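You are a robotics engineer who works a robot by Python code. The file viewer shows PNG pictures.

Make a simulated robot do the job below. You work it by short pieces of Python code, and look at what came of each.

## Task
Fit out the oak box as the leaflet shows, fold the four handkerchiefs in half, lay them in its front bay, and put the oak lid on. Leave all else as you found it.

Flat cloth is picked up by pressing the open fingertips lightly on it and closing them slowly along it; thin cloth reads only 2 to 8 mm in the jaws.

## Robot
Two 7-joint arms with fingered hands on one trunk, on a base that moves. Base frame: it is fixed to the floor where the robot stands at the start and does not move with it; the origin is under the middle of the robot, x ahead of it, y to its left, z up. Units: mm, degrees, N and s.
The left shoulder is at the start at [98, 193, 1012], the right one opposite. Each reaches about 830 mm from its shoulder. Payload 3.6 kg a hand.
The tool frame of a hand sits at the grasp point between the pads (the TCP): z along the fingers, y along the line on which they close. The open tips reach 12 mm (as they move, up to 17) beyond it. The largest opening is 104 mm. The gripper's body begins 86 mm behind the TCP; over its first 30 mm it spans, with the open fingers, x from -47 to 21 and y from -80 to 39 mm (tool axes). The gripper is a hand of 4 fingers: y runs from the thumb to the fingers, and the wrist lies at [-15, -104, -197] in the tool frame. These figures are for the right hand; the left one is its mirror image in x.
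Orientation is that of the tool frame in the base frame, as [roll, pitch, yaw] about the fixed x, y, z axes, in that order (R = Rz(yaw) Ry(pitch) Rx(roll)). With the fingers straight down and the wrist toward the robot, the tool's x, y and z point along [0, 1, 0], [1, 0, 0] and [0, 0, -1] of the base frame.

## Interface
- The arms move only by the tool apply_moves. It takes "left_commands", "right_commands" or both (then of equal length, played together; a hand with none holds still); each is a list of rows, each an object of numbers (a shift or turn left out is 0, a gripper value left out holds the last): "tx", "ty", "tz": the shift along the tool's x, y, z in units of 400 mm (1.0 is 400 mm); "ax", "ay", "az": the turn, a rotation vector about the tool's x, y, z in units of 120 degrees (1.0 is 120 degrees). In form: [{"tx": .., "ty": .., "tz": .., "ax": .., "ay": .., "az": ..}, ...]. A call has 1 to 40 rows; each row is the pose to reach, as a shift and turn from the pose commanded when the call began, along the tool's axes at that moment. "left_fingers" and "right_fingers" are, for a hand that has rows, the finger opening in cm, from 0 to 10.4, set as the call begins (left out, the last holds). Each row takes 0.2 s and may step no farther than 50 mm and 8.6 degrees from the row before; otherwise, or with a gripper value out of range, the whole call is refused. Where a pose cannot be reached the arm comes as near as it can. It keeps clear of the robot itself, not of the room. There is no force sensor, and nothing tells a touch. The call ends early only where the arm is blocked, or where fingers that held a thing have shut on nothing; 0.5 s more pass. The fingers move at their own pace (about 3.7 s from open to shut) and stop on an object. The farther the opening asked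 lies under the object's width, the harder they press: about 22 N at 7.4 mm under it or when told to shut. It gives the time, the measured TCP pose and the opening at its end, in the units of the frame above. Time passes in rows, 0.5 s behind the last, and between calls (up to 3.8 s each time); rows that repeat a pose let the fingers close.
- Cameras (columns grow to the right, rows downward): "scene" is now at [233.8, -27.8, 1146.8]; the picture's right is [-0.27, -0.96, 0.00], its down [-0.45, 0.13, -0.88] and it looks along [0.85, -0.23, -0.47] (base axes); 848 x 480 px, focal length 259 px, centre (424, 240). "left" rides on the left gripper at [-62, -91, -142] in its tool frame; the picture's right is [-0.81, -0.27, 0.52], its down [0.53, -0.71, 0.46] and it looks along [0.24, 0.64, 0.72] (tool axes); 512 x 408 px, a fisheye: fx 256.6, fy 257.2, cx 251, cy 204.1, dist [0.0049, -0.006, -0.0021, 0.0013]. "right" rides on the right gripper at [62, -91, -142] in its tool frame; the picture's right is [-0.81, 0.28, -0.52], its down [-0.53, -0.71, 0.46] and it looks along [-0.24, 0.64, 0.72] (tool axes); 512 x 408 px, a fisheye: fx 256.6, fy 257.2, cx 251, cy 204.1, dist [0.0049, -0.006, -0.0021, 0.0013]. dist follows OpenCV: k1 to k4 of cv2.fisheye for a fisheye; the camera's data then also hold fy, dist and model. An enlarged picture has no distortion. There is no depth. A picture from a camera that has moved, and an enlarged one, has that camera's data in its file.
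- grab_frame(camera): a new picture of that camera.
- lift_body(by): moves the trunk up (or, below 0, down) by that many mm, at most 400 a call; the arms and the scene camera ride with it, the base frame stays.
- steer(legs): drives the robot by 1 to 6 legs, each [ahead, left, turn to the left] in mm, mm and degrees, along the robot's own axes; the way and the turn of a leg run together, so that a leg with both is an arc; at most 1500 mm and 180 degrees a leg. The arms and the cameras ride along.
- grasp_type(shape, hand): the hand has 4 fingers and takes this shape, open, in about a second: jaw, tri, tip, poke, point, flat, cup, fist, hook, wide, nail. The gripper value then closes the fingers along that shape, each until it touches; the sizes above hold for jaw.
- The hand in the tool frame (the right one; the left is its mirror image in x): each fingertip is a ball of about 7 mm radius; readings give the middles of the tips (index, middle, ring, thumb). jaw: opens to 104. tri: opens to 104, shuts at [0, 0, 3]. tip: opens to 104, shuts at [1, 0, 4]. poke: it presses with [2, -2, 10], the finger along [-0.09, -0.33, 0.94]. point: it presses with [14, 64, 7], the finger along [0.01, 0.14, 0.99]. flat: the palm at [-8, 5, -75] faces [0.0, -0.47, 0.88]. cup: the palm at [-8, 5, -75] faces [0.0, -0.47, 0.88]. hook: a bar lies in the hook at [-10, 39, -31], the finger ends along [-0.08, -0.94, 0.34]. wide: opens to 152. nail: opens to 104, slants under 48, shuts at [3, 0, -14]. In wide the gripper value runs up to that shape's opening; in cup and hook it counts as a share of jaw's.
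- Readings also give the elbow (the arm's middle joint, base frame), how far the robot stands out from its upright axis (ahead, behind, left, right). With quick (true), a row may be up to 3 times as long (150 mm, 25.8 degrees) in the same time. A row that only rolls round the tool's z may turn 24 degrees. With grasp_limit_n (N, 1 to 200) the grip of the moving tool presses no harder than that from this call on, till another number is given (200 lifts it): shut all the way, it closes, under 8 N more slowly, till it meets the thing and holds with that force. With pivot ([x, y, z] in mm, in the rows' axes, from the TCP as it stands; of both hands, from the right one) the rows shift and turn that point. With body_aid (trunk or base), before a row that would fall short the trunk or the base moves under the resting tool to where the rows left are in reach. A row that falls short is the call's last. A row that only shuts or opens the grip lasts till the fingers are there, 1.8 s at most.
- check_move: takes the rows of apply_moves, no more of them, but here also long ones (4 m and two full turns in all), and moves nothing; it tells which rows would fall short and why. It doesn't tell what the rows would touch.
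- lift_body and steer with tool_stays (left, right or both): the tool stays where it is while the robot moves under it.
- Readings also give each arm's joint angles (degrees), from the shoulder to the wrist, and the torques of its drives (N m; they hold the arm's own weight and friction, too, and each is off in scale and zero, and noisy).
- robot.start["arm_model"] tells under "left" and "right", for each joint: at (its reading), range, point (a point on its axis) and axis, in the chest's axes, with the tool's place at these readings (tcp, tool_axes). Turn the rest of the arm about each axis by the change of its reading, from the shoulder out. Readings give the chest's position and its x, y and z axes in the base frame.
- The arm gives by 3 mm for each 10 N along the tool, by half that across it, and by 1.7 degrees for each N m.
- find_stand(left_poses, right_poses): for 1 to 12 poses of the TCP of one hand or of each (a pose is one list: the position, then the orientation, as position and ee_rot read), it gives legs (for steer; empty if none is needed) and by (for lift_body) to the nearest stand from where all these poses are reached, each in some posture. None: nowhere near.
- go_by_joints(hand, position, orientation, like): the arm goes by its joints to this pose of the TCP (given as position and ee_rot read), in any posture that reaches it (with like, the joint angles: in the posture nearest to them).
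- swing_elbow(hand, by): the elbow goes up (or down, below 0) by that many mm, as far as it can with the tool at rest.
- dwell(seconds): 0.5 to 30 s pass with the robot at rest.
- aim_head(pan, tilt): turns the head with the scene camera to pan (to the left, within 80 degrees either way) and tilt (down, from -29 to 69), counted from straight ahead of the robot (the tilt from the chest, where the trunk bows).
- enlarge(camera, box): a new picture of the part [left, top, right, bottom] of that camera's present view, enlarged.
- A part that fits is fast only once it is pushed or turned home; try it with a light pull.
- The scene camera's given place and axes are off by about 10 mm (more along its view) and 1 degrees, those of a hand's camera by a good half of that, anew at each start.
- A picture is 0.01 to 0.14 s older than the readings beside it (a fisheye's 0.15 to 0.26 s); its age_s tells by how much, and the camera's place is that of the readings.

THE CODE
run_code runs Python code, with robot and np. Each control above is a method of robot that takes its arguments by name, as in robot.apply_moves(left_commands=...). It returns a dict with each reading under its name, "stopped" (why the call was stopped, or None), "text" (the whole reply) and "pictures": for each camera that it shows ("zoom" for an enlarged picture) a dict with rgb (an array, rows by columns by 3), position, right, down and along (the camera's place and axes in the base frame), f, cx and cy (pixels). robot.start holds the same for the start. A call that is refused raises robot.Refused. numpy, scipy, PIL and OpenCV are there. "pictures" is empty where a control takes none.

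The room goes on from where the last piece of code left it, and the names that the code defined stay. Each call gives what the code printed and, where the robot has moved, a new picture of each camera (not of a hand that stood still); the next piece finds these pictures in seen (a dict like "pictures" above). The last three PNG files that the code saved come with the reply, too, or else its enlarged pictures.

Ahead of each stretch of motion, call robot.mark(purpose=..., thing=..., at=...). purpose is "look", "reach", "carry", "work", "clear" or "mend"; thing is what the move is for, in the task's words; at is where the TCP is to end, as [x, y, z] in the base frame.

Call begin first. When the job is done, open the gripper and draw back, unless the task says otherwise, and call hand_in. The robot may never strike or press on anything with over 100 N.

Request:
begin()

```text
The code runs in /workdir/runs/start0.
t: 0.0
left_position: [518.1, 264.9, 1019.9]
left_ee_rot: [-180.0, 0.0, 90.0]
left_width: 103.7
left_shape: jaw
left_fingertips: [[-5.3, 57.9, 2.8], [10.9, 58.6, 4.1], [28.8, 60.2, 0.1], [-0.3, -58.3, 1.1]]
left_joint angles: [137.5, 63.4, -61.7, 111.6, 80.5, -97.9, 44.6]
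left_joint torques: [10.41, -2.27, 6.0, -1.23, -0.41, 0.56, 0.08]
left_elbow: [256.0, 460.0, 1055.0]
right_position: [461.5, -168.6, 998.4]
right_ee_rot: [180.0, 0.0, 90.0]
right_width: 103.7
right_shape: jaw
right_fingertips: [[5.7, 58.3, 3.1], [-11.5, 58.1, 3.8], [-27.0, 59.4, 0.7], [-0.2, -59.2, 1.7]]
right_joint angles: [147.3, 57.1, -72.2, 127.8, -95.2, 98.2, -111.1]
right_joint torques: [10.59, -2.6, 5.09, -3.42, -0.77, -0.35, 0.13]
right_elbow: [277.0, -439.0, 1087.0]
trunk travel left (down, up): [-240.0, 297.0]
robot x, y, heading: [-0.8, -0.7, 0.1]
stands out: [590.0, 290.0, 530.0, 510.0]
chest position: [82.5, 0.0, 1024.3]
chest axes: [[0.7955, 0.0, -0.6059], [0.0, 1.0, 0.0], [0.6059, 0.0, 0.7955]]
head pan, tilt: [-15.4, 28.1]
at 0 s; pictures: scene, right, left
```

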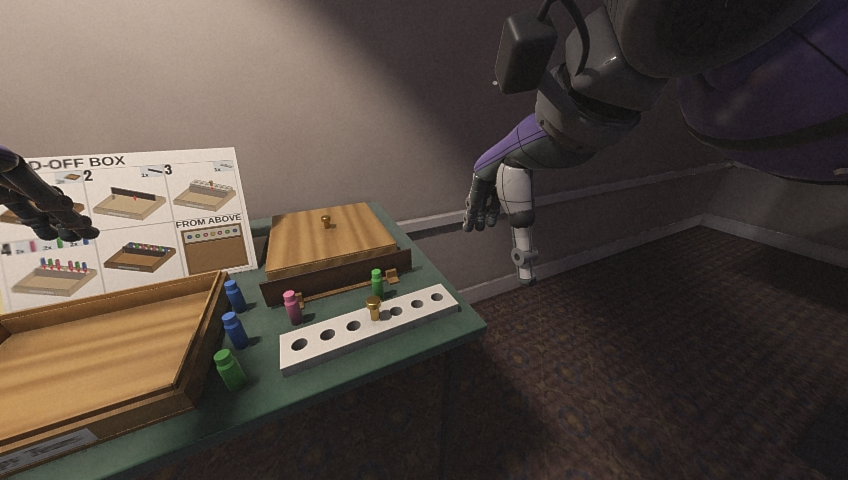

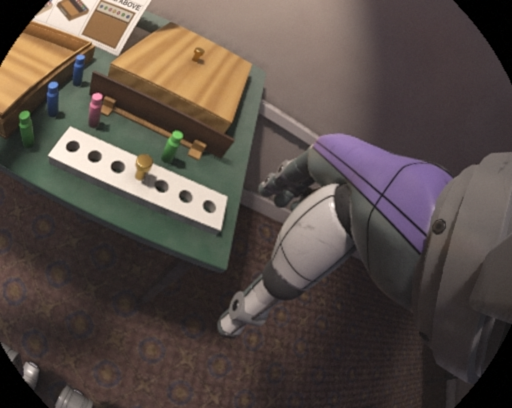

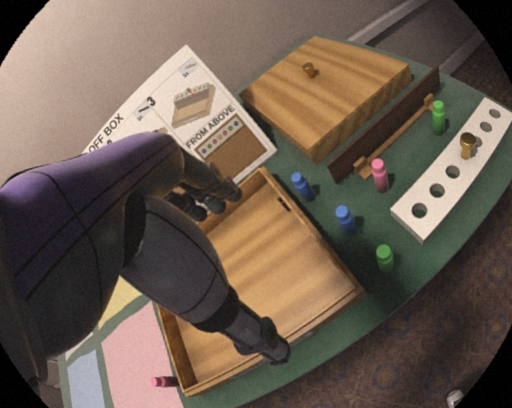

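```python
import json
print({k:v for k,v in robot.start.items() if k not in('pictures','text')})
for k,p in robot.start['pictures'].items():
    print(k,{a:b for a,b in p.items() if a!='rgb'})
robot.mark(purpose="look", thing="the table with the oak box, leaflet and handkerchiefs", at=[518,265,1020])
r=robot.aim_head(pan=35,tilt=35)
print(r['text'])
```

```text
{'stopped': None, 't': 0.0, 'left_position': [518.1, 264.9, 1019.9], 'left_ee_rot': [-180.0, 0.0, 90.0], 'left_width': 103.7, 'left_shape': 'jaw', 'left_fingertips': [[-5.3, 57.9, 2.8], [10.9, 58.6, 4.1], [28.8, 60.2, 0.1], [-0.3, -58.3, 1.1]], 'left_joint angles': [137.5, 63.4, -61.7, 111.6, 80.5, -97.9, 44.6], 'left_joint torques': [10.41, -2.27, 6.0, -1.23, -0.41, 0.56, 0.08], 'left_elbow': [256.0, 460.0, 1055.0], 'right_position': [461.5, -168.6, 998.4], 'right_ee_rot': [180.0, 0.0, 90.0], 'right_width': 103.7, 'right_shape': 'jaw', 'right_fingertips': [[5.7, 58.3, 3.1], [-11.5, 58.1, 3.8], [-27.0, 59.4, 0.7], [-0.2, -59.2, 1.7]], 'right_joint angles': [147.3, 57.1, -72.2, 127.8, -95.2, 98.2, -111.1], 'right_joint torques': [10.59, -2.6, 5.09, -3.42, -0.77, -0.35, 0.13], 'right_elbow': [277.0, -439.0, 1087.0], 'trunk travel left (down, up)': [-240.0, 297.0], 'robot x, y, heading': [-0.8, -0.7, 0.1], 'stands out': [590.0, 290.0, 530.0, 510.0], 'chest position': [82.5, 0.0, 1024.3], 'chest axes': [[0.7955, 0.0, -0.6059], [0.0, 1.0, 0.0], [0.6059, 0.0, 0.7955]], 'head pan, tilt': [-15.4, 28.1], 'arm_model': {'left': {'at': [137.47, 63.43, -61.68, 111.61, 80.54, -97.91, 44.61], 'range': [[-66.0, 170.0], [-23.0, 147.0], [-147.0, 147.0], [2.0, 144.0], [-164.0, 164.0], [-115.0, 115.0], [-172.0, 172.0]], 'point': [[20.0, 124.6, 0.0], [20.0, 192.6, 0.0], [48.3, 276.3, 30.9], [119.7, 460.2, 129.1], [135.2, 416.1, 213.7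], [146.6, 279.9, 354.0], [199.6, 279.9, 339.1]], 'axis': [[0.0, -1.0, 0.0], [-0.737, 0.0, 0.6759], [-0.3024, -0.8944, -0.3297], [0.9355, -0.2122, -0.2823], [-0.0584, 0.6954, -0.7162], [-0.1899, -0.7121, -0.676], [-0.9627, -0.0001, 0.2705]], 'slides': [False, False, False, False, False, False, False], 'tcp': [349.3, 264.9, 260.4], 'tool_axes': [[-0.0002, 1.0, -0.0002], [0.7954, 0.0003, 0.606], [0.606, -0.0001, -0.7954]]}, 'right': {'at': [147.29, 57.08, -72.22, 127.75, -95.19, 98.23, -111.14], 'range': [[-66.0, 170.0], [-23.0, 147.0], [-147.0, 147.0], [2.0, 144.0], [-164.0, 164.0], [-115.0, 115.0], [-172.0, 172.0]], 'point': [[20.0, -124.6, 0.0], [20.0, -192.6, 0.0], [47.5, -271.2, 42.8], [116.7, -439.4, 167.1], [122.8, -364.5, 227.8], [114.7, -183.7, 302.7], [167.6, -183.7, 287.8]], 'axis': [[0.0, -1.0, 0.0], [0.8415, 0.0, -0.5403], [0.2936, -0.8395, 0.4573], [-0.9398, -0.1659, 0.2988], [-0.0414, 0.9231, 0.3823], [-0.2529, 0.3605, -0.8978], [0.9626, 0.0004, -0.271]], 'slides': [False, False, False, False, False, False, False], 'tcp': [317.2, -168.6, 209.0], 'tool_axes': [[-0.0004, 1.0, 0.0], [0.7957, 0.0003, 0.6057], [0.6057, 0.0003, -0.7957]]}}}
scene {'position': array([ 233.8,  -27.8, 1146.8]), 'right': array([-0.2661, -0.9639,  0.    ]), 'down': array([-0.4538,  0.1253, -0.8823]), 'along': array([ 0.8505, -0.2348, -0.4707]), 'f': 259.2, 'cx': 424.0, 'cy': 240.0, 'age_s': 0.074}
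right {'position': array([ 370.5, -106.2, 1140.7]), 'right': array([ 0.2753, -0.8107,  0.5167]), 'down': array([-0.713 , -0.5327, -0.4559]), 'along': array([ 0.6448, -0.2429, -0.7246]), 'f': 256.6, 'cx': 251.0, 'cy': 204.1, 'fy': 257.2, 'dist': array([ 0.0049, -0.006 , -0.0021,  0.0013]), 'model': 'fisheye', 'age_s': 0.182}
left {'position': array([ 428. ,  201.8, 1162.3]), 'right': array([-0.2747, -0.8103, -0.5177]), 'down': array([-0.7129,  0.5329, -0.4558]), 'along': array([ 0.6452,  0.2439, -0.724 ]), 'f': 256.6, 'cx': 251.0, 'cy': 204.1, 'fy': 257.2, 'dist': array([ 0.0049, -0.006 , -0.0021,  0.0013]), 'model': 'fisheye', 'age_s': 0.175}
t: 1.6
left_position: [518.1, 264.9, 1019.9]
left_ee_rot: [-180.0, 0.0, 90.0]
left_width: 103.7
left_shape: jaw
left_fingertips: [[-5.3, 57.9, 2.8], [10.9, 58.6, 4.1], [28.8, 60.2, 0.1], [-0.3, -58.3, 1.1]]
left_joint angles: [137.5, 63.4, -61.7, 111.6, 80.5, -97.9, 44.6]
left_joint torques: [10.3, -1.76, 5.86, -0.83, -0.39, 0.54, 0.04]
left_elbow: [256.0, 460.0, 1055.0]
right_position: [461.5, -168.6, 998.4]
right_ee_rot: [180.0, 0.0, 90.0]
right_width: 103.7
right_shape: jaw
right_fingertips: [[5.7, 58.3, 3.1], [-11.5, 58.1, 3.8], [-27.0, 59.4, 0.7], [-0.2, -59.2, 1.7]]
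right_joint angles: [147.3, 57.1, -72.2, 127.8, -95.2, 98.2, -111.1]
right_joint torques: [10.69, -2.51, 5.13, -3.25, -0.74, -0.33, 0.1]
right_elbow: [277.0, -439.0, 1087.0]
trunk travel left (down, up): [-240.0, 297.0]
robot x, y, heading: [-0.8, -0.7, 0.1]
stands out: [590.0, 290.0, 530.0, 510.0]
chest position: [82.5, 0.0, 1024.3]
chest axes: [[0.7955, 0.0, -0.6059], [0.0, 1.0, 0.0], [0.6059, 0.0, 0.7955]]
head pan, tilt: [35.0, 34.9]
at 2 s; pictures: scene
```

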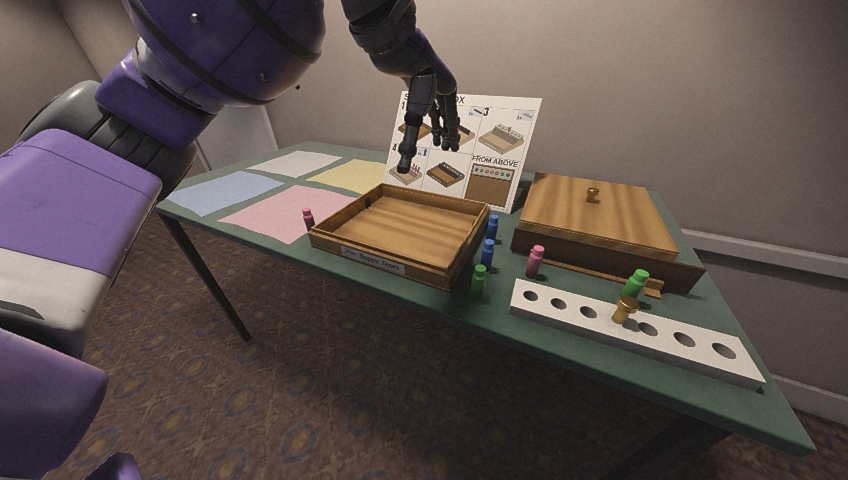

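```python
from PIL import Image
import pickle
S={}
S['s0']=robot.start['pictures']['scene'];S['r0']=robot.start['pictures']['right'];S['l0']=robot.start['pictures']['left']
S['s1']=seen['scene']
def zoom(cam,box,name):
    r=robot.enlarge(camera=cam,box=box)
    p=r['pictures']['zoom']; S[name]=p
    Image.fromarray(p['rgb']).save(name+'.png')
    return p
p=zoom('scene',[380,85,550,220],'z1'); print(p['rgb'].shape,{a:b for a,b in p.items() if a!='rgb'})
p=zoom('scene',[470,160,780,400],'z2')
p=zoom('scene',[290,170,510,310],'z3')
```

```text
(480, 848, 3) {'position': array([ 215.4,   57.5, 1134.5]), 'right': array([ 0.5731, -0.8195,  0.    ]), 'down': array([-0.4693, -0.3282, -0.8198]), 'along': array([ 0.6718,  0.4698, -0.5726]), 'f': 921.7, 'cx': 278.2, 'cy': 551.1, 'age_s': 0.095}
at 2 s; pictures: z1.png, z2.png, z3.png
```

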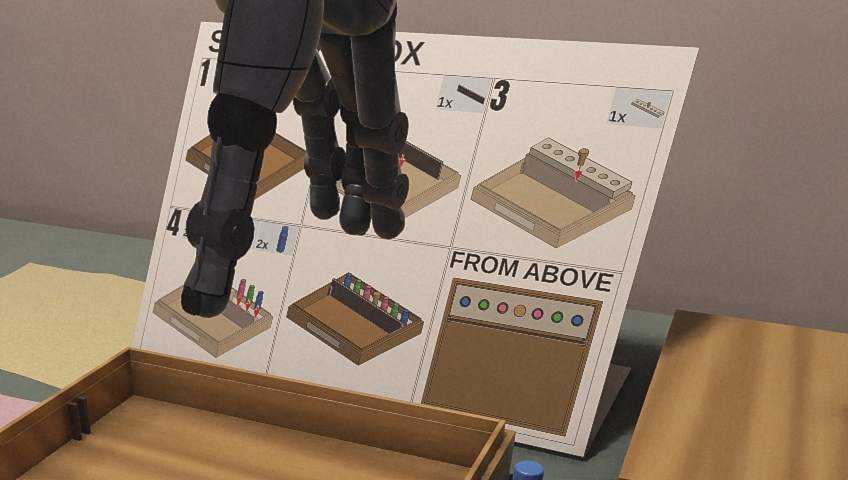

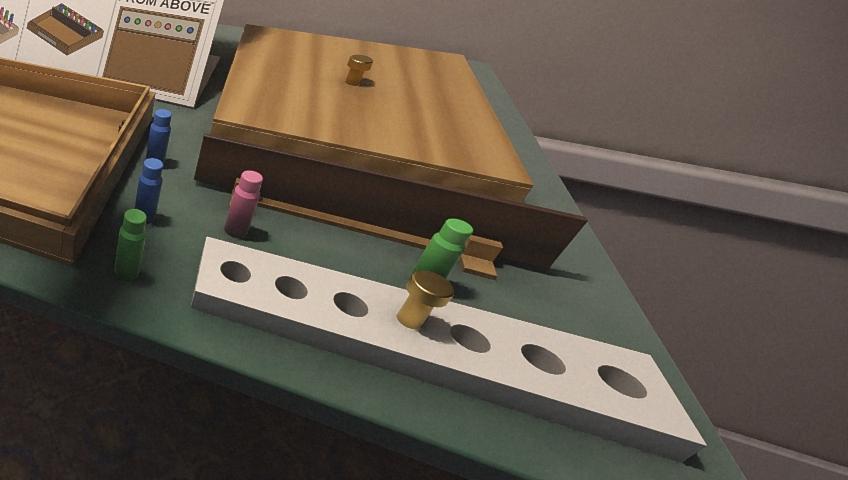

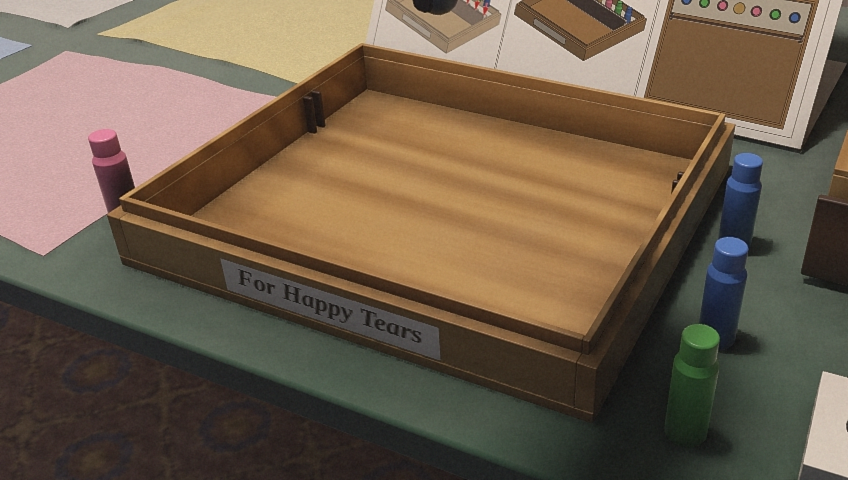

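```python
p=zoom('scene',[455,140,535,215],'z4')
p=zoom('scene',[500,220,720,320],'z5')
p=zoom('scene',[150,130,420,260],'z6')
```

```text
at 2 s; pictures: z4.png, z5.png, z6.png
```

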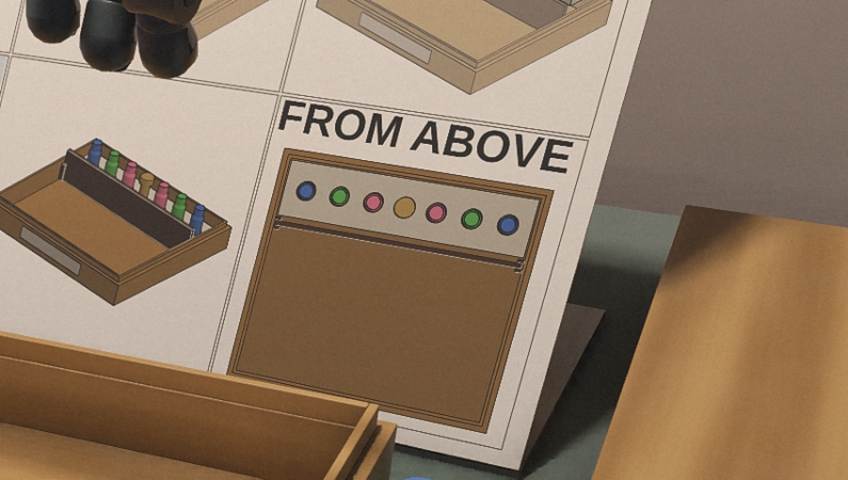

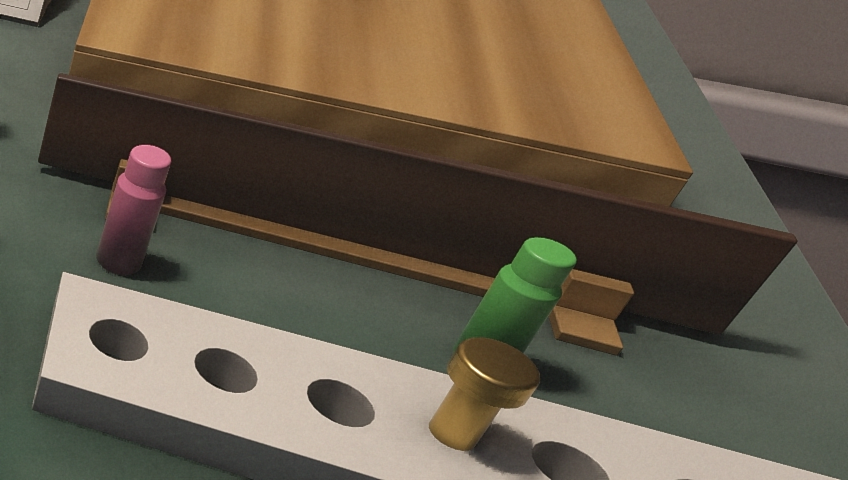

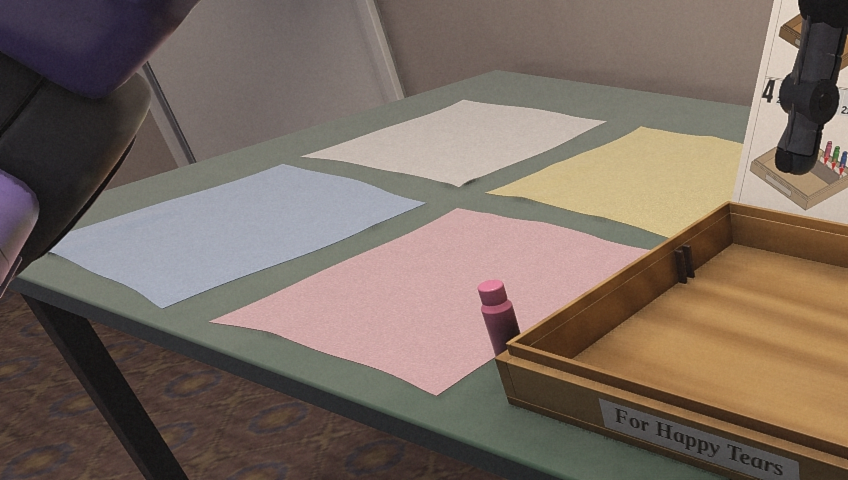

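```python
p=zoom('left',[80,30,300,210],'z7')
p=zoom('left',[280,40,512,280],'z8')
p=zoom('right',[0,10,270,250],'z9')
```

```text
at 2 s; pictures: z7.png, z8.png, z9.png
```

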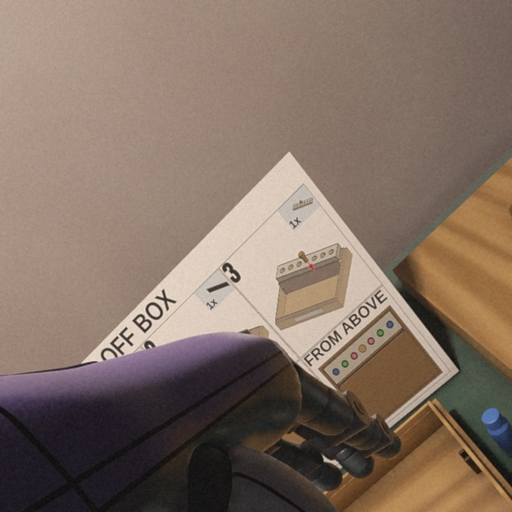

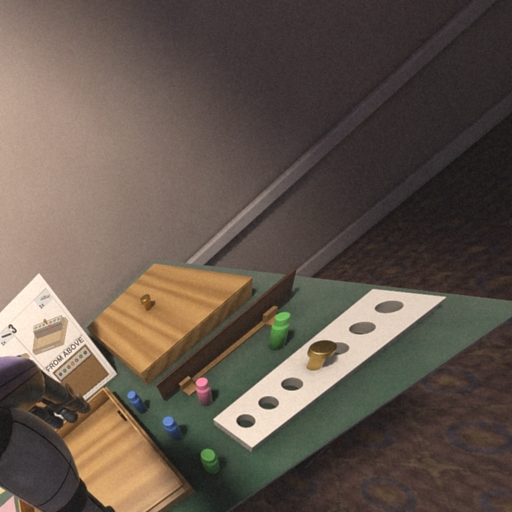

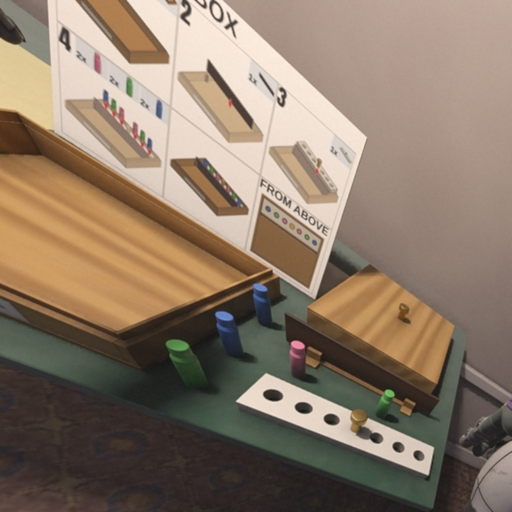

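```python
import cv2
from scipy.spatial.transform import Rotation as Rot
from scipy.optimize import least_squares
np.set_printoptions(precision=1,suppress=True,linewidth=150)
def ray(p,u,v):
    if p.get('model')=='fisheye':
        K=np.array([[p['f'],0,p['cx']],[0,p['fy'],p['cy']],[0,0,1]])
        xd=(u-p['cx'])/p['f']; yd=(v-p['cy'])/p['fy']; td=np.hypot(xd,yd); th=td; k=p['dist']
        for _ in range(10):
            th=td/(1+k[0]*th**2+k[1]*th**4+k[2]*th**6+k[3]*th**8)
        s=np.sin(th)/max(td,1e-9)
        d=xd*s*p['right']+yd*s*p['down']+np.cos(th)*p['along']
    else:
        d=(u-p['cx'])/p['f']*p['right']+(v-p['cy'])/p.get('fy',p['f'])*p['down']+p['along']
    return np.array(p['position'],float), d/np.linalg.norm(d)
def proj(p,X):
    X=np.atleast_2d(np.array(X,float))-p['position']
    x=X@p['right'];y=X@p['down'];z=X@p['along']
    if p.get('model')=='fisheye':
        r=np.hypot(x,y);th=np.arctan2(r,z);k=p['dist']
        td=th*(1+k[0]*th**2+k[1]*th**4+k[2]*th**6+k[3]*th**8)
        o=np.stack([p['cx']+p['f']*td*x/r,p['cy']+p['fy']*td*y/r],1)
    else:
        o=np.stack([p['cx']+p['f']*x/z,p['cy']+p.get('fy',p['f'])*y/z],1)
    return o[0] if len(o)==1 else o
def onz(p,u,v,z):
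    o,d=ray(p,u,v); return o+d*(z-o[2])/d[2]
def tri(obs):
    A=np.zeros((3,3));b=np.zeros(3);R=[]
    for p,u,v in obs:
        if isinstance(p,str):p=S[p]
        o,d=ray(p,u,v);M=np.eye(3)-np.outer(d,d);A+=M;b+=M@o;R.append((o,M))
    X=np.linalg.solve(A,b)
    return X,[round(float(np.linalg.norm(M@(X-o))),1) for o,M in R]
def crop(p,box,name,sc=4,pts=None):
    if isinstance(p,str):p=S[p]
    im=p['rgb'][box[1]:box[3],box[0]:box[2]]
    im=cv2.resize(im,None,fx=sc,fy=sc,interpolation=cv2.INTER_CUBIC).copy()
    if pts is not None:
        for q in np.atleast_2d(proj(p,pts)):
            cv2.circle(im,(int(round((q[0]+.5-box[0])*sc-.5)),int(round((q[1]+.5-box[1])*sc-.5))),3,(255,0,0),1)
    Image.fromarray(im).save(name+'.png')
print('rack near-left top',tri([('z2',194,293),('z9',238,402),('z8',249,445),('s0',280,370)]))
print('rack far-left top',tri([('z2',207,238),('z9',268,375),('z8',215,422),('s0',281,334)]))
print('rack far right top',tri([('z2',651,354),('z9',432,445),('z8',373,290),('s0',441,284)]))
print('rack near right top',tri([('z2',705,445),('z9',428,472),('z8',444,297),('s0',460,304)]))
print('table corner',tri([('s1',813,453),('s0',486,324),('r0',228,267)]))
print('div left top',tri([('z2',205,137),('z9',286,315),('z8',158,386)]))
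print('div right top',tri([('z2',586,218),('z9',440,398),('z8',297,270)]))
print('box FR lip',tri([('z3',586,339),('z9',120,333),('l0',358,288)]))
print('box BR lip',tri([('z3',725,115),('z9',272,271),('l0',262,168)]))
print('lid knob',tri([('z2',360,61),('z9',404,307),('z8',145,298)]))
print('rack knob',tri([('z2',432,285),('z9',359,415),('z8',322,347)]))
print('green1 top',tri([('z2',135,216),('z9',178,344),('z8',208,454)]))
print('blue1 top',tri([('z2',153,164),('z9',224,315),('z8',169,420)]))
print('blue2 top',tri([('z2',163,114),('z9',260,287),('z8',133,395)]))
print('pink top',tri([('z2',252,177),('z9',298,345),('z8',203,382)]))
print('green2 top',tri([('z2',458,227),('z9',389,393),('z8',283,316)]))
```

```text
rack near-left top (array([526.9, 107.1, 802.2]), [2.8, 3.8, 3.5, 3.1])
rack far-left top (array([588.8, 118.2, 806.7]), [4.1, 5.1, 9.4, 2.3])
rack far right top (array([ 638.7, -170.5,  819.5]), [3.2, 6.2, 2.5, 5.9])
rack near right top (array([ 577.8, -186.6,  816.2]), [1.4, 8.4, 2.1, 7.0])
table corner (array([ 545.7, -233.2,  779.4]), [4.6, 1.5, 6.0])
div left top (array([690.4, 162.7, 844. ]), [5.2, 2.7, 4.3])
div right top (array([ 726.3, -129.6,  859.9]), [2.0, 1.5, 3.2])
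box FR lip (array([512.2, 217.2, 835.8]), [3.6, 6.7, 8.6])
box BR lip (array([786.5, 264.1, 831.1]), [5.7, 4.5, 3.1])
lid knob (array([937.2,  58.2, 867.1]), [3.3, 5.3, 2.9])
rack knob (array([583. , -35.4, 853.5]), [1.3, 1.5, 2.7])
green1 top (array([530. , 166.7, 851.7]), [3.0, 4.1, 6.6])
blue1 top (array([607.6, 184.3, 851.5]), [3.1, 2.1, 4.4])
blue2 top (array([701.5, 213.9, 850.4]), [4.2, 1.8, 4.5])
pink top (array([636.7, 102.1, 853.2]), [3.3, 1.9, 4.1])
green2 top (array([657.7, -47.9, 858.6]), [1.3, 0.3, 1.2])
at 2 s; pictures: none, as the robot has not moved
```

```python
for zt in (785,):
    for n,pts in dict(pink=[(211,322),(436,394),(458,208)],blue=[(48,250),(162,307),(425,203),(283,164)],white=[(301,156),(459,186),(606,121),(464,100)],yellow=[(486,192),(642,127)],table=[(8,283),(497,70),(690,440)]).items():
        P=np.array([onz(S['z6'],u,v,zt) for u,v in pts]);print(n,P[:,:2].tolist(),np.linalg.norm(np.diff(P,axis=0),axis=1))
print(onz(S['s1'],813,453,785),onz(S['s1'],400,299,785))
for n,(u,v) in dict(FL=(121,199),FR=(586,339),BR=(725,115),BL=(362,44)).items(): print(n,onz(S['z3'],u,v,832))
for n,(u,v) in dict(FL=(123,263),FR=(595,418)).items(): print(n,onz(S['z3'],u,v,785))
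print(robot.find_stand(right_poses=[[937,58,860,180,0,100],[583,-35,850,180,0,100],[708,16,850,180,0,100],[720,400,850,180,0,100],[720,400,950,180,0,100]])['text'])
```

```text
pink [[384.89816963387506, 839.4625828771957], [433.685125228488, 590.0868261578486], [644.0854660112781, 887.0098134575233]] [254.1 363.9]
blue [[354.68254832136813, 1121.4158652962572], [371.89544901060634, 902.0600252731447], [631.4852970738898, 928.9588484060365], [601.1368641258024, 1182.3950366923298]] [220.  261.  255.2]
white [[627.5918819894057, 1193.5480491313308], [681.7862033254189, 943.1927541092409], [938.7211470012813, 992.8284689976124], [885.4726855654967, 1244.0250769966433]] [256.2 261.7 256.8]
yellow [[688.634176303742, 902.1089702497032], [949.0757436433545, 932.3018394652075]] [262.2]
table [[310.0985748548497, 1066.6703245161398], [1018.2180593428146, 1353.835897148144], [501.9272003353934, 399.3345589526229]] [ 764.1 1085.2]
[ 536.8 -231.3  785. ] [451.1 274.3 785. ]
FL [467.1 532.8 832. ]
FR [521.1 221.4 832. ]
BR [796.7 265.4 832. ]
BL [742.1 578.8 832. ]
FL [458.2 537.  785. ]
FR [516.6 210.4 785. ]
legs: [[300.0, 375.0, 0.0]]
by: 0.0
at 2 s; pictures: scene
```

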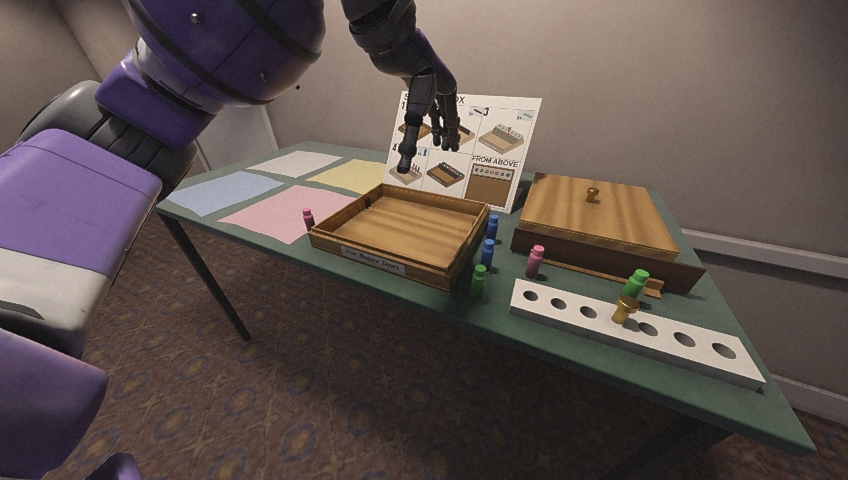

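```python
robot.mark(purpose="look", thing="room between the base and the table", at=[518,265,1020])
r=robot.aim_head(pan=10,tilt=66)
S['s2']=r['pictures']['scene']; print({a:b for a,b in S['s2'].items() if a!='rgb'})
```

```text
Traceback (most recent call last):
  File "code7", line 4, in <module>
    S['s2']=r['pictures']['scene']; print({a:b for a,b in S['s2'].items() if a!='rgb'})
            ~~~~~~~~~~~~~^^^^^^^^^
KeyError: 'scene'
at 3 s; pictures: scene
```

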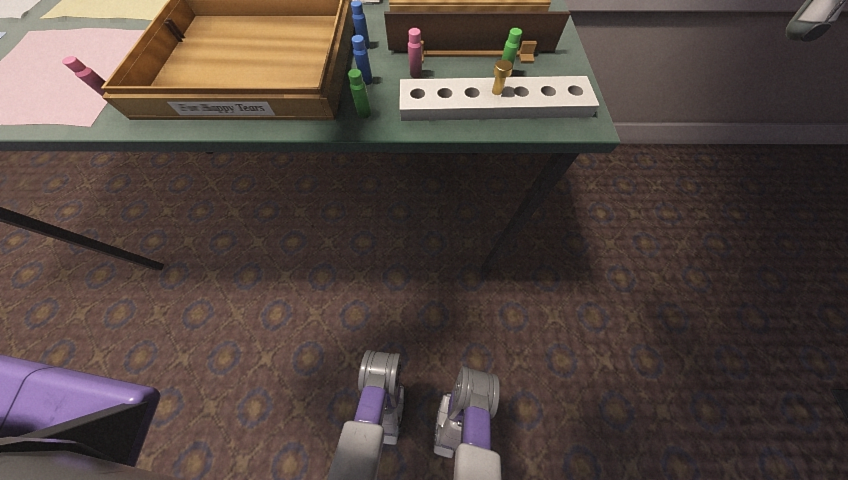

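```python
S['s2']=seen['scene']; print({a:b for a,b in S['s2'].items() if a!='rgb'})
p=S['s2']
for z in (0,300,450): print(z,onz(p,382,352,z),onz(p,478,370,z),onz(p,397,390,z))
print(onz(p,618,142,785),onz(p,0,141,785),onz(p,163,268,0),onz(p,484,275,0))
AM=robot.start['arm_model']
def fk(side,q,full=False):
    m=AM[side];R=np.eye(3);t=np.zeros(3);pts=[]
    for i in range(7):
        a=np.array(m['axis'][i]);a=a/np.linalg.norm(a);c=np.array(m['point'][i])
        pts.append(R@c+t)
        Ri=Rot.from_rotvec(a*np.radians(q[i]-m['at'][i])).as_matrix()
        t=R@(c-Ri@c)+t;R=R@Ri
    T=np.array(m['tool_axes']).T
    if full: return R@np.array(m['tcp'])+t,R@T,pts
    return R@np.array(m['tcp'])+t,R@T
CA=np.array(robot.start['chest axes']);CP=np.array(robot.start['chest position'])
for s in('left','right'):
    pp,RR,pts=fk(s,AM[s]['at'],True)
    print(CP+CA.T@pp,CP+CA@pp,CA.T@RR,[ (CP+CA.T@x) for x in pts])
p=zoom('scene',[90,0,380,140],'z10')
p=zoom('scene',[330,0,630,150],'z11')
```

```text
{'position': array([ 197.7,   11.3, 1088.4]), 'right': array([ 0.2, -1. ,  0. ]), 'down': array([-0.9, -0.2, -0.4]), 'along': array([ 0.4,  0.1, -0.9]), 'f': 259.2, 'cx': 424.0, 'cy': 240.0, 'age_s': 0.086}
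0 [180.9 172.8   0. ] [ 183.  -197.3    0. ] [66.3 88.4  0. ]
300 [185.5 128.3 300. ] [ 187.  -139.8  300. ] [102.5  67.1 300. ]
450 [187.8 106.  450. ] [ 189.1 -111.   450. ] [120.6  56.5 450. ]
[ 545.  -230.9  785. ] [381.8 708.1 785. ] [ 343.5 1199.1    0. ] [ 555.9 -189.7    0. ]
[ 518.1  264.9 1019.8] [ 202.6  264.9 1443.1] [[-0.  1.  0.]
 [ 1.  0. -0.]
 [-0.  0. -1.]] [array([  98.4,  124.6, 1012.2]), array([  98.4,  192.6, 1012.2]), array([ 139.6,  276.3, 1019.6]), array([ 255.9,  460.2, 1054.5]), array([ 319.5,  416.1, 1112.4]), array([ 413.6,  279.9, 1217.1]), array([ 446.7,  279.9, 1173.1])]
[ 461.5 -168.6  998.4] [ 208.2 -168.6 1382.8] [[-0.  1. -0.]
 [ 1.  0.  0.]
 [ 0. -0. -1.]] [array([  98.4, -124.6, 1012.2]), array([  98.4, -192.6, 1012.2]), array([ 146.2, -271.2, 1029.6]), array([ 276.6, -439.4, 1086.5]), array([ 318.2, -364.5, 1131.1]), array([ 357.1, -183.7, 1195.6]), array([ 390.2, -183.7, 1151.7])]
at 3 s; pictures: z10.png, z11.png
```

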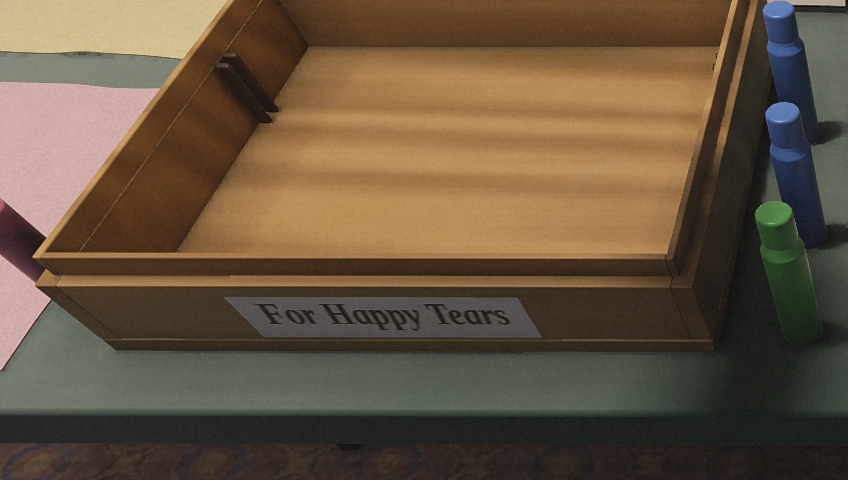

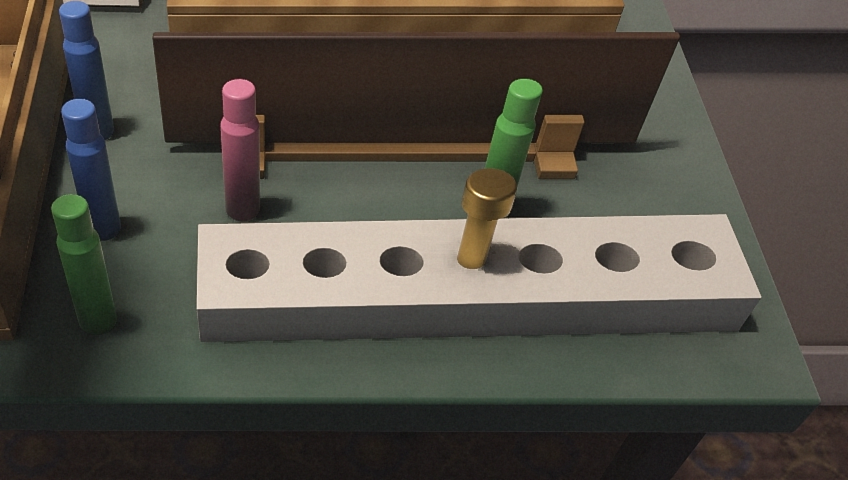

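```python
import time
np.set_printoptions(precision=2,suppress=True,linewidth=150)
def mosaic(name,box=(0,0,848,480),k=4):
    w,h=848//k,480//k
    nx=int(np.ceil((box[2]-box[0])/w));ny=int(np.ceil((box[3]-box[1])/h))
    x0=min(box[0],848-nx*w);y0=min(box[1],480-ny*h)
    big=np.zeros((ny*480,nx*848,3),np.uint8)
    for j in range(ny):
        for i in range(nx):
            p=robot.enlarge(camera='scene',box=[x0+i*w,y0+j*h,x0+(i+1)*w,y0+(j+1)*h])['pictures']['zoom']
            big[j*480:(j+1)*480,i*848:(i+1)*848]=p['rgb']
            if i==0 and j==0:q=dict(p)
    q['rgb']=big;q['cam']='scene';S[name]=q
    return q
t0=time.time()
q=mosaic('m2',(0,0,848,360));print(time.time()-t0,q['rgb'].shape,q['f'],q['cx'],q['cy'])
for n in('z7','z8','z9'):print({a:b for a,b in S[n].items() if a!='rgb'})
p=zoom('left',[230,130,370,270],'z12');print({a:b for a,b in p.items() if a!='rgb'})
Image.fromarray(q['rgb']).resize((1696,720)).save('m.png')
```

```text
5.461416959762573 (1440, 3392, 3) 1036.9 1696.0 960.0
{'position': array([ 428. ,  201.8, 1162.3]), 'right': array([-0.27, -0.81, -0.52]), 'down': array([-0.71,  0.53, -0.46]), 'along': array([ 0.65,  0.24, -0.72]), 'f': 422.0, 'cx': 414.7, 'cy': 460.8, 'age_s': 0.196}
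{'position': array([ 428. ,  201.8, 1162.3]), 'right': array([-0.27, -0.81, -0.52]), 'down': array([-0.71,  0.53, -0.46]), 'along': array([ 0.65,  0.24, -0.72]), 'f': 193.6, 'cx': 96.6, 'cy': 415.0, 'age_s': 0.196}
{'position': array([ 370.5, -106.2, 1140.7]), 'right': array([ 0.28, -0.81,  0.52]), 'down': array([-0.71, -0.53, -0.46]), 'along': array([ 0.64, -0.24, -0.72]), 'f': 211.4, 'cx': 453.2, 'cy': 453.2, 'age_s': 0.17}
{'position': array([ 428. ,  201.8, 1162.3]), 'right': array([-0.27, -0.81, -0.52]), 'down': array([-0.71,  0.53, -0.46]), 'along': array([ 0.65,  0.24, -0.72]), 'f': 849.3, 'cx': 72.8, 'cy': 271.7, 'age_s': 0.187}
at 3 s; pictures: z12.png, m.png
```

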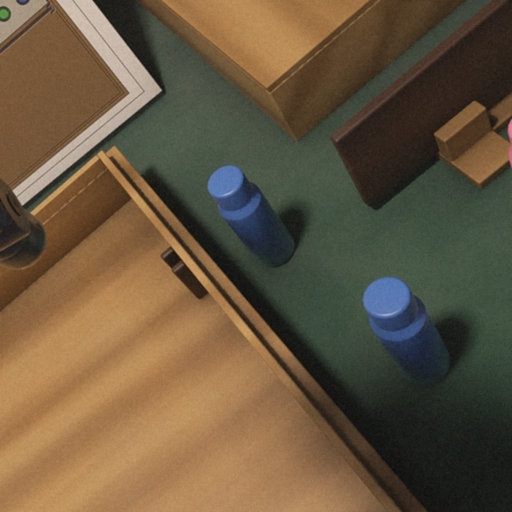

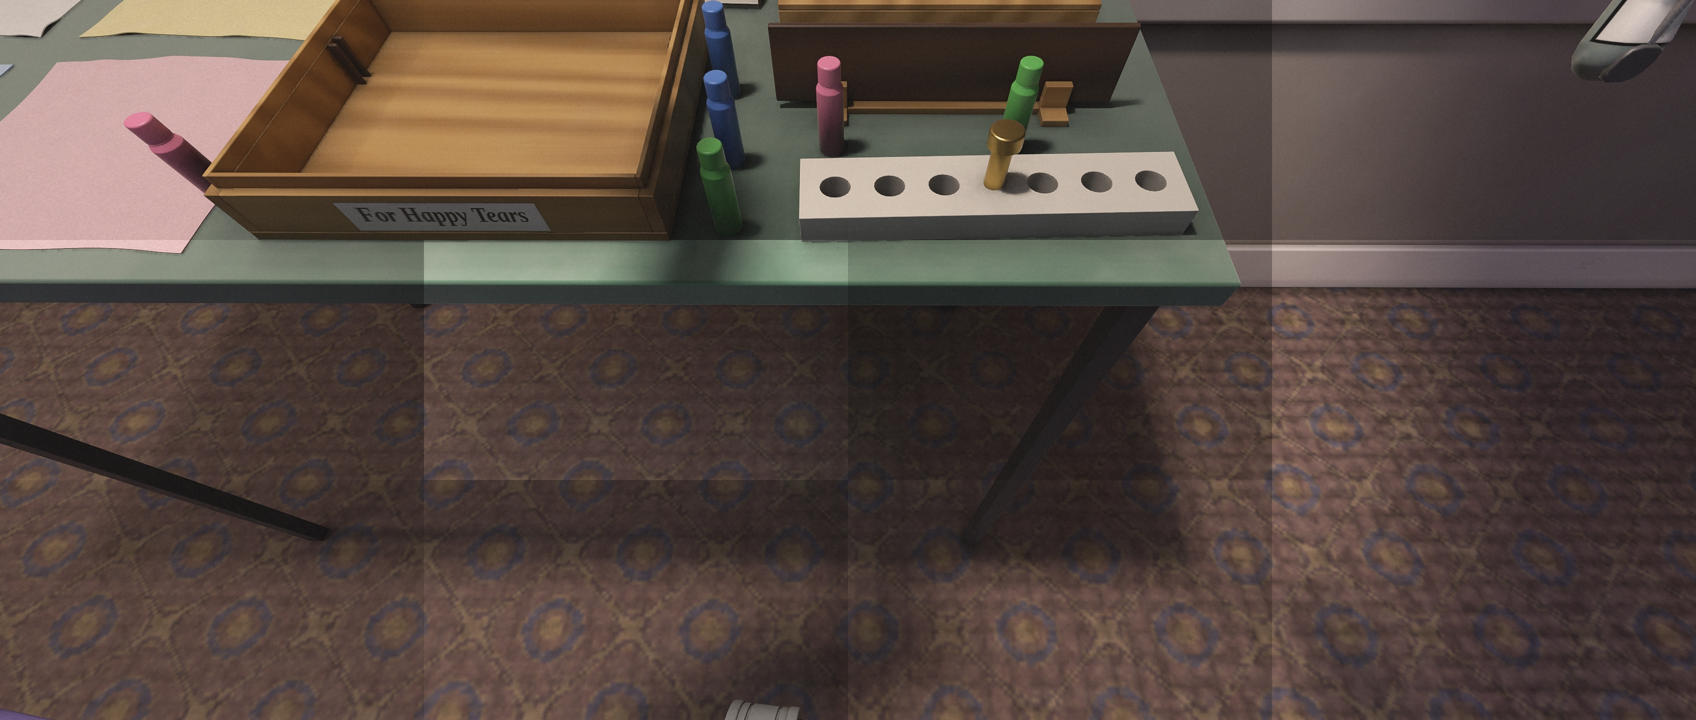

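```python
LAST={'left':S['l0'],'right':S['r0'],'scene':S['s2']}
def zat(cam,X,hw,name,save=True):
    u,v=proj(LAST[cam],X)
    W,H=(848,480) if cam=='scene' else (512,408)
    hh=hw*480/848 if cam=='scene' else hw
    u=min(max(u,hw),W-hw);v=min(max(v,hh),H-hh)
    box=[int(round(u-hw)),int(round(v-hh)),int(round(u+hw)),int(round(v+hh))]
    p=robot.enlarge(camera=cam,box=box)['pictures']['zoom'];p['cam']=cam;S[name]=p
    if save:Image.fromarray(p['rgb']).save(name+'.png')
    return p
def sheet(names,fn='sheet',cols=3):
    ims=[S[n]['rgb'] if isinstance(n,str) else n for n in names]
    h=max(i.shape[0] for i in ims);w=max(i.shape[1] for i in ims)
    rows=(len(ims)+cols-1)//cols
    o=np.zeros((rows*h,min(cols,len(ims))*w,3),np.uint8)
    for k,i in enumerate(ims):o[k//cols*h:k//cols*h+i.shape[0],k%cols*w:k%cols*w+i.shape[1]]=i
    Image.fromarray(o).save(fn+'.png')
zat('left',[560,80,810],55,'l0a',0);zat('left',[600,-100,830],50,'l0b',0);zat('left',[520,220,810],55,'l0c',0);zat('left',[470,520,810],55,'l0d',0)
zat('right',[570,60,810],55,'r0a',0);zat('right',[620,-130,810],70,'r0b',0);zat('right',[730,200,810],50,'r0c',0);zat('right',[920,50,830],75,'r0d',0);zat('left',[920,50,830],80,'l0e',0)
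sheet(['l0a','l0b','l0c','l0d','l0e','r0a','r0b','r0c','r0d'])
def RM(e): return Rot.from_euler('xyz',e,degrees=True).as_matrix()
def ik(side,P,R,cp,ca,q0=None,w=0.02):
    m=AM[side];lo,hi=np.array(m['range']).T
    p=ca@(np.array(P)-cp);Rc=ca@R
    q0=np.array(m['at'] if q0 is None else q0,float)
    def f(q):
        a,b=fk(side,q)
        return np.r_[a-p,Rot.from_matrix(b@Rc.T).as_rotvec()*300,w*(q-q0)]
    s=least_squares(f,np.clip(q0,lo+2.01,hi-2.01),bounds=(lo+2,hi-2))
    e=f(s.x);return s.x,np.linalg.norm(e[:3]),np.degrees(np.linalg.norm(e[3:6])/300),min((s.x-lo).min(),(hi-s.x).min())
Rd=RM([180,0,90])
for u0,v0 in((-230,450),(-260,450),(-230,520)):
    print(u0,v0)
    for n,side,(u,v,z) in [('div','right',(203,218,845)),('rack','right',(71,189,845)),('slot','right',(250,600,845)),('slot hi','right',(250,600,930)),('hole L','right',(285,720,850)),('hole R','right',(285,480,850)),('g1','right',(55,395,845)),('lid','right',(435,221,860)),('lidbox','right',(182,600,880)),('pinkL','left',(70,800,845)),('hole L','left',(285,720,850)),('g1','left',(55,395,845))]:
        q,ep,er,mg=ik(side,[u-u0,v-v0,z],Rd,CP,CA);print(n,side,q.round(0),round(ep,1),round(er,1),round(mg))
```

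```text
-230 450
div right [ 127.   79.  -82.  142. -116.   79. -115.] 8.7 1.2 2
rack right [ 122.  106.  -71.  142.  -90.   70. -143.] 76.8 10.9 2
slot right [ 134.   -2.  -90.  100. -120.   96.  -79.] 0.0 0.0 19
slot hi right [ 144.   -2.  -85.   96. -109.   98.  -84.] 0.0 0.0 17
hole L right [ 134.  -21.  -90.   69. -121.   88.  -90.] 13.5 1.9 2
hole R right [ 132.   20.  -88.  114. -122.   93.  -88.] 0.0 0.0 22
g1 right [138.  11. -84. 142. -96. 113. -51.] 64.9 9.2 2
lid right [ 129.   49.  -84.   90. -114.   69. -136.] 0.0 0.0 36
lidbox right [ 140.   -4.  -87.  110. -111.  102.  -69.] 0.0 0.0 13
pinkL left [158. 126. -97. 142.  87. -80.  16.] 33.0 4.7 2
hole L left [118.  75. -73. 125.  64. -75.  52.] 0.0 0.0 19
g1 left [ 139.   -4.  -87.  142.   78. -113.  143.] 1.9 0.3 2
-260 450
div right [ 130.   76.  -85.  139. -118.   77. -115.] 0.0 0.0 5
rack right [ 122.   99.  -72.  142.  -96.   72. -136.] 61.6 8.8 2
slot right [ 133.   -2.  -91.   95. -121.   93.  -84.] 0.0 0.0 21
slot hi right [ 143.   -2.  -85.   91. -111.   95.  -89.] 0.0 0.0 20
hole L right [ 133.  -21.  -90.   63. -121.   85.  -95.] 16.6 2.3 2
hole R right [ 132.   20.  -88.  108. -122.   90.  -93.] 0.0 0.0 25
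g1 right [ 134.   18.  -82.  142. -103.  113.  -61.] 53.3 7.6 2
lid right [ 129.   44.  -84.   80. -113.   67. -141.] 0.0 0.0 31
lidbox right [ 139.   -3.  -87.  105. -114.  100.  -74.] 0.0 0.0 15
pinkL left [149. 119. -95. 142.  83. -73.  24.] 22.6 3.2 2
hole L left [118.  70. -72. 119.  64. -75.  50.] 0.0 0.0 25
g1 left [ 136.    1.  -87.  140.   72. -113.  134.] 0.0 0.0 2
-230 520
div right [ 133.   93.  -88.  139. -112.   70. -130.] 0.0 0.0 5
rack right [ 139.  122.  -87.  142.  -90.   69. -160.] 43.0 6.1 2
slot right [ 132.   11.  -89.  113. -121.   97.  -80.] 0.0 0.0 18
slot hi right [ 143.   11.  -83.  109. -109.   99.  -84.] 0.0 0.0 16
hole L right [ 135.  -11.  -91.   82. -119.   91.  -87.] 0.0 0.0 12
hole R right [ 131.   34.  -87.  122. -122.   91.  -93.] 0.0 0.0 22
g1 right [131.  33. -74. 142. -96. 113. -75.] 96.3 13.6 2
lid right [ 128.   55.  -83.   86. -110.   66. -147.] 0.0 0.0 25
lidbox right [ 139.    8.  -86.  123. -111.  104.  -69.] 0.0 0.0 11
pinkL left [ 168.  112. -108.  142.   87.  -85.   30.] 69.0 9.8 2
hole L left [118.  63. -72. 128.  60. -84.  64.] 0.0 0.0 16
g1 left [ 138.  -14.  -87.  128.   75. -113.  138.] 0.0 0.0 2
at 3 s; pictures: sheet.png
```

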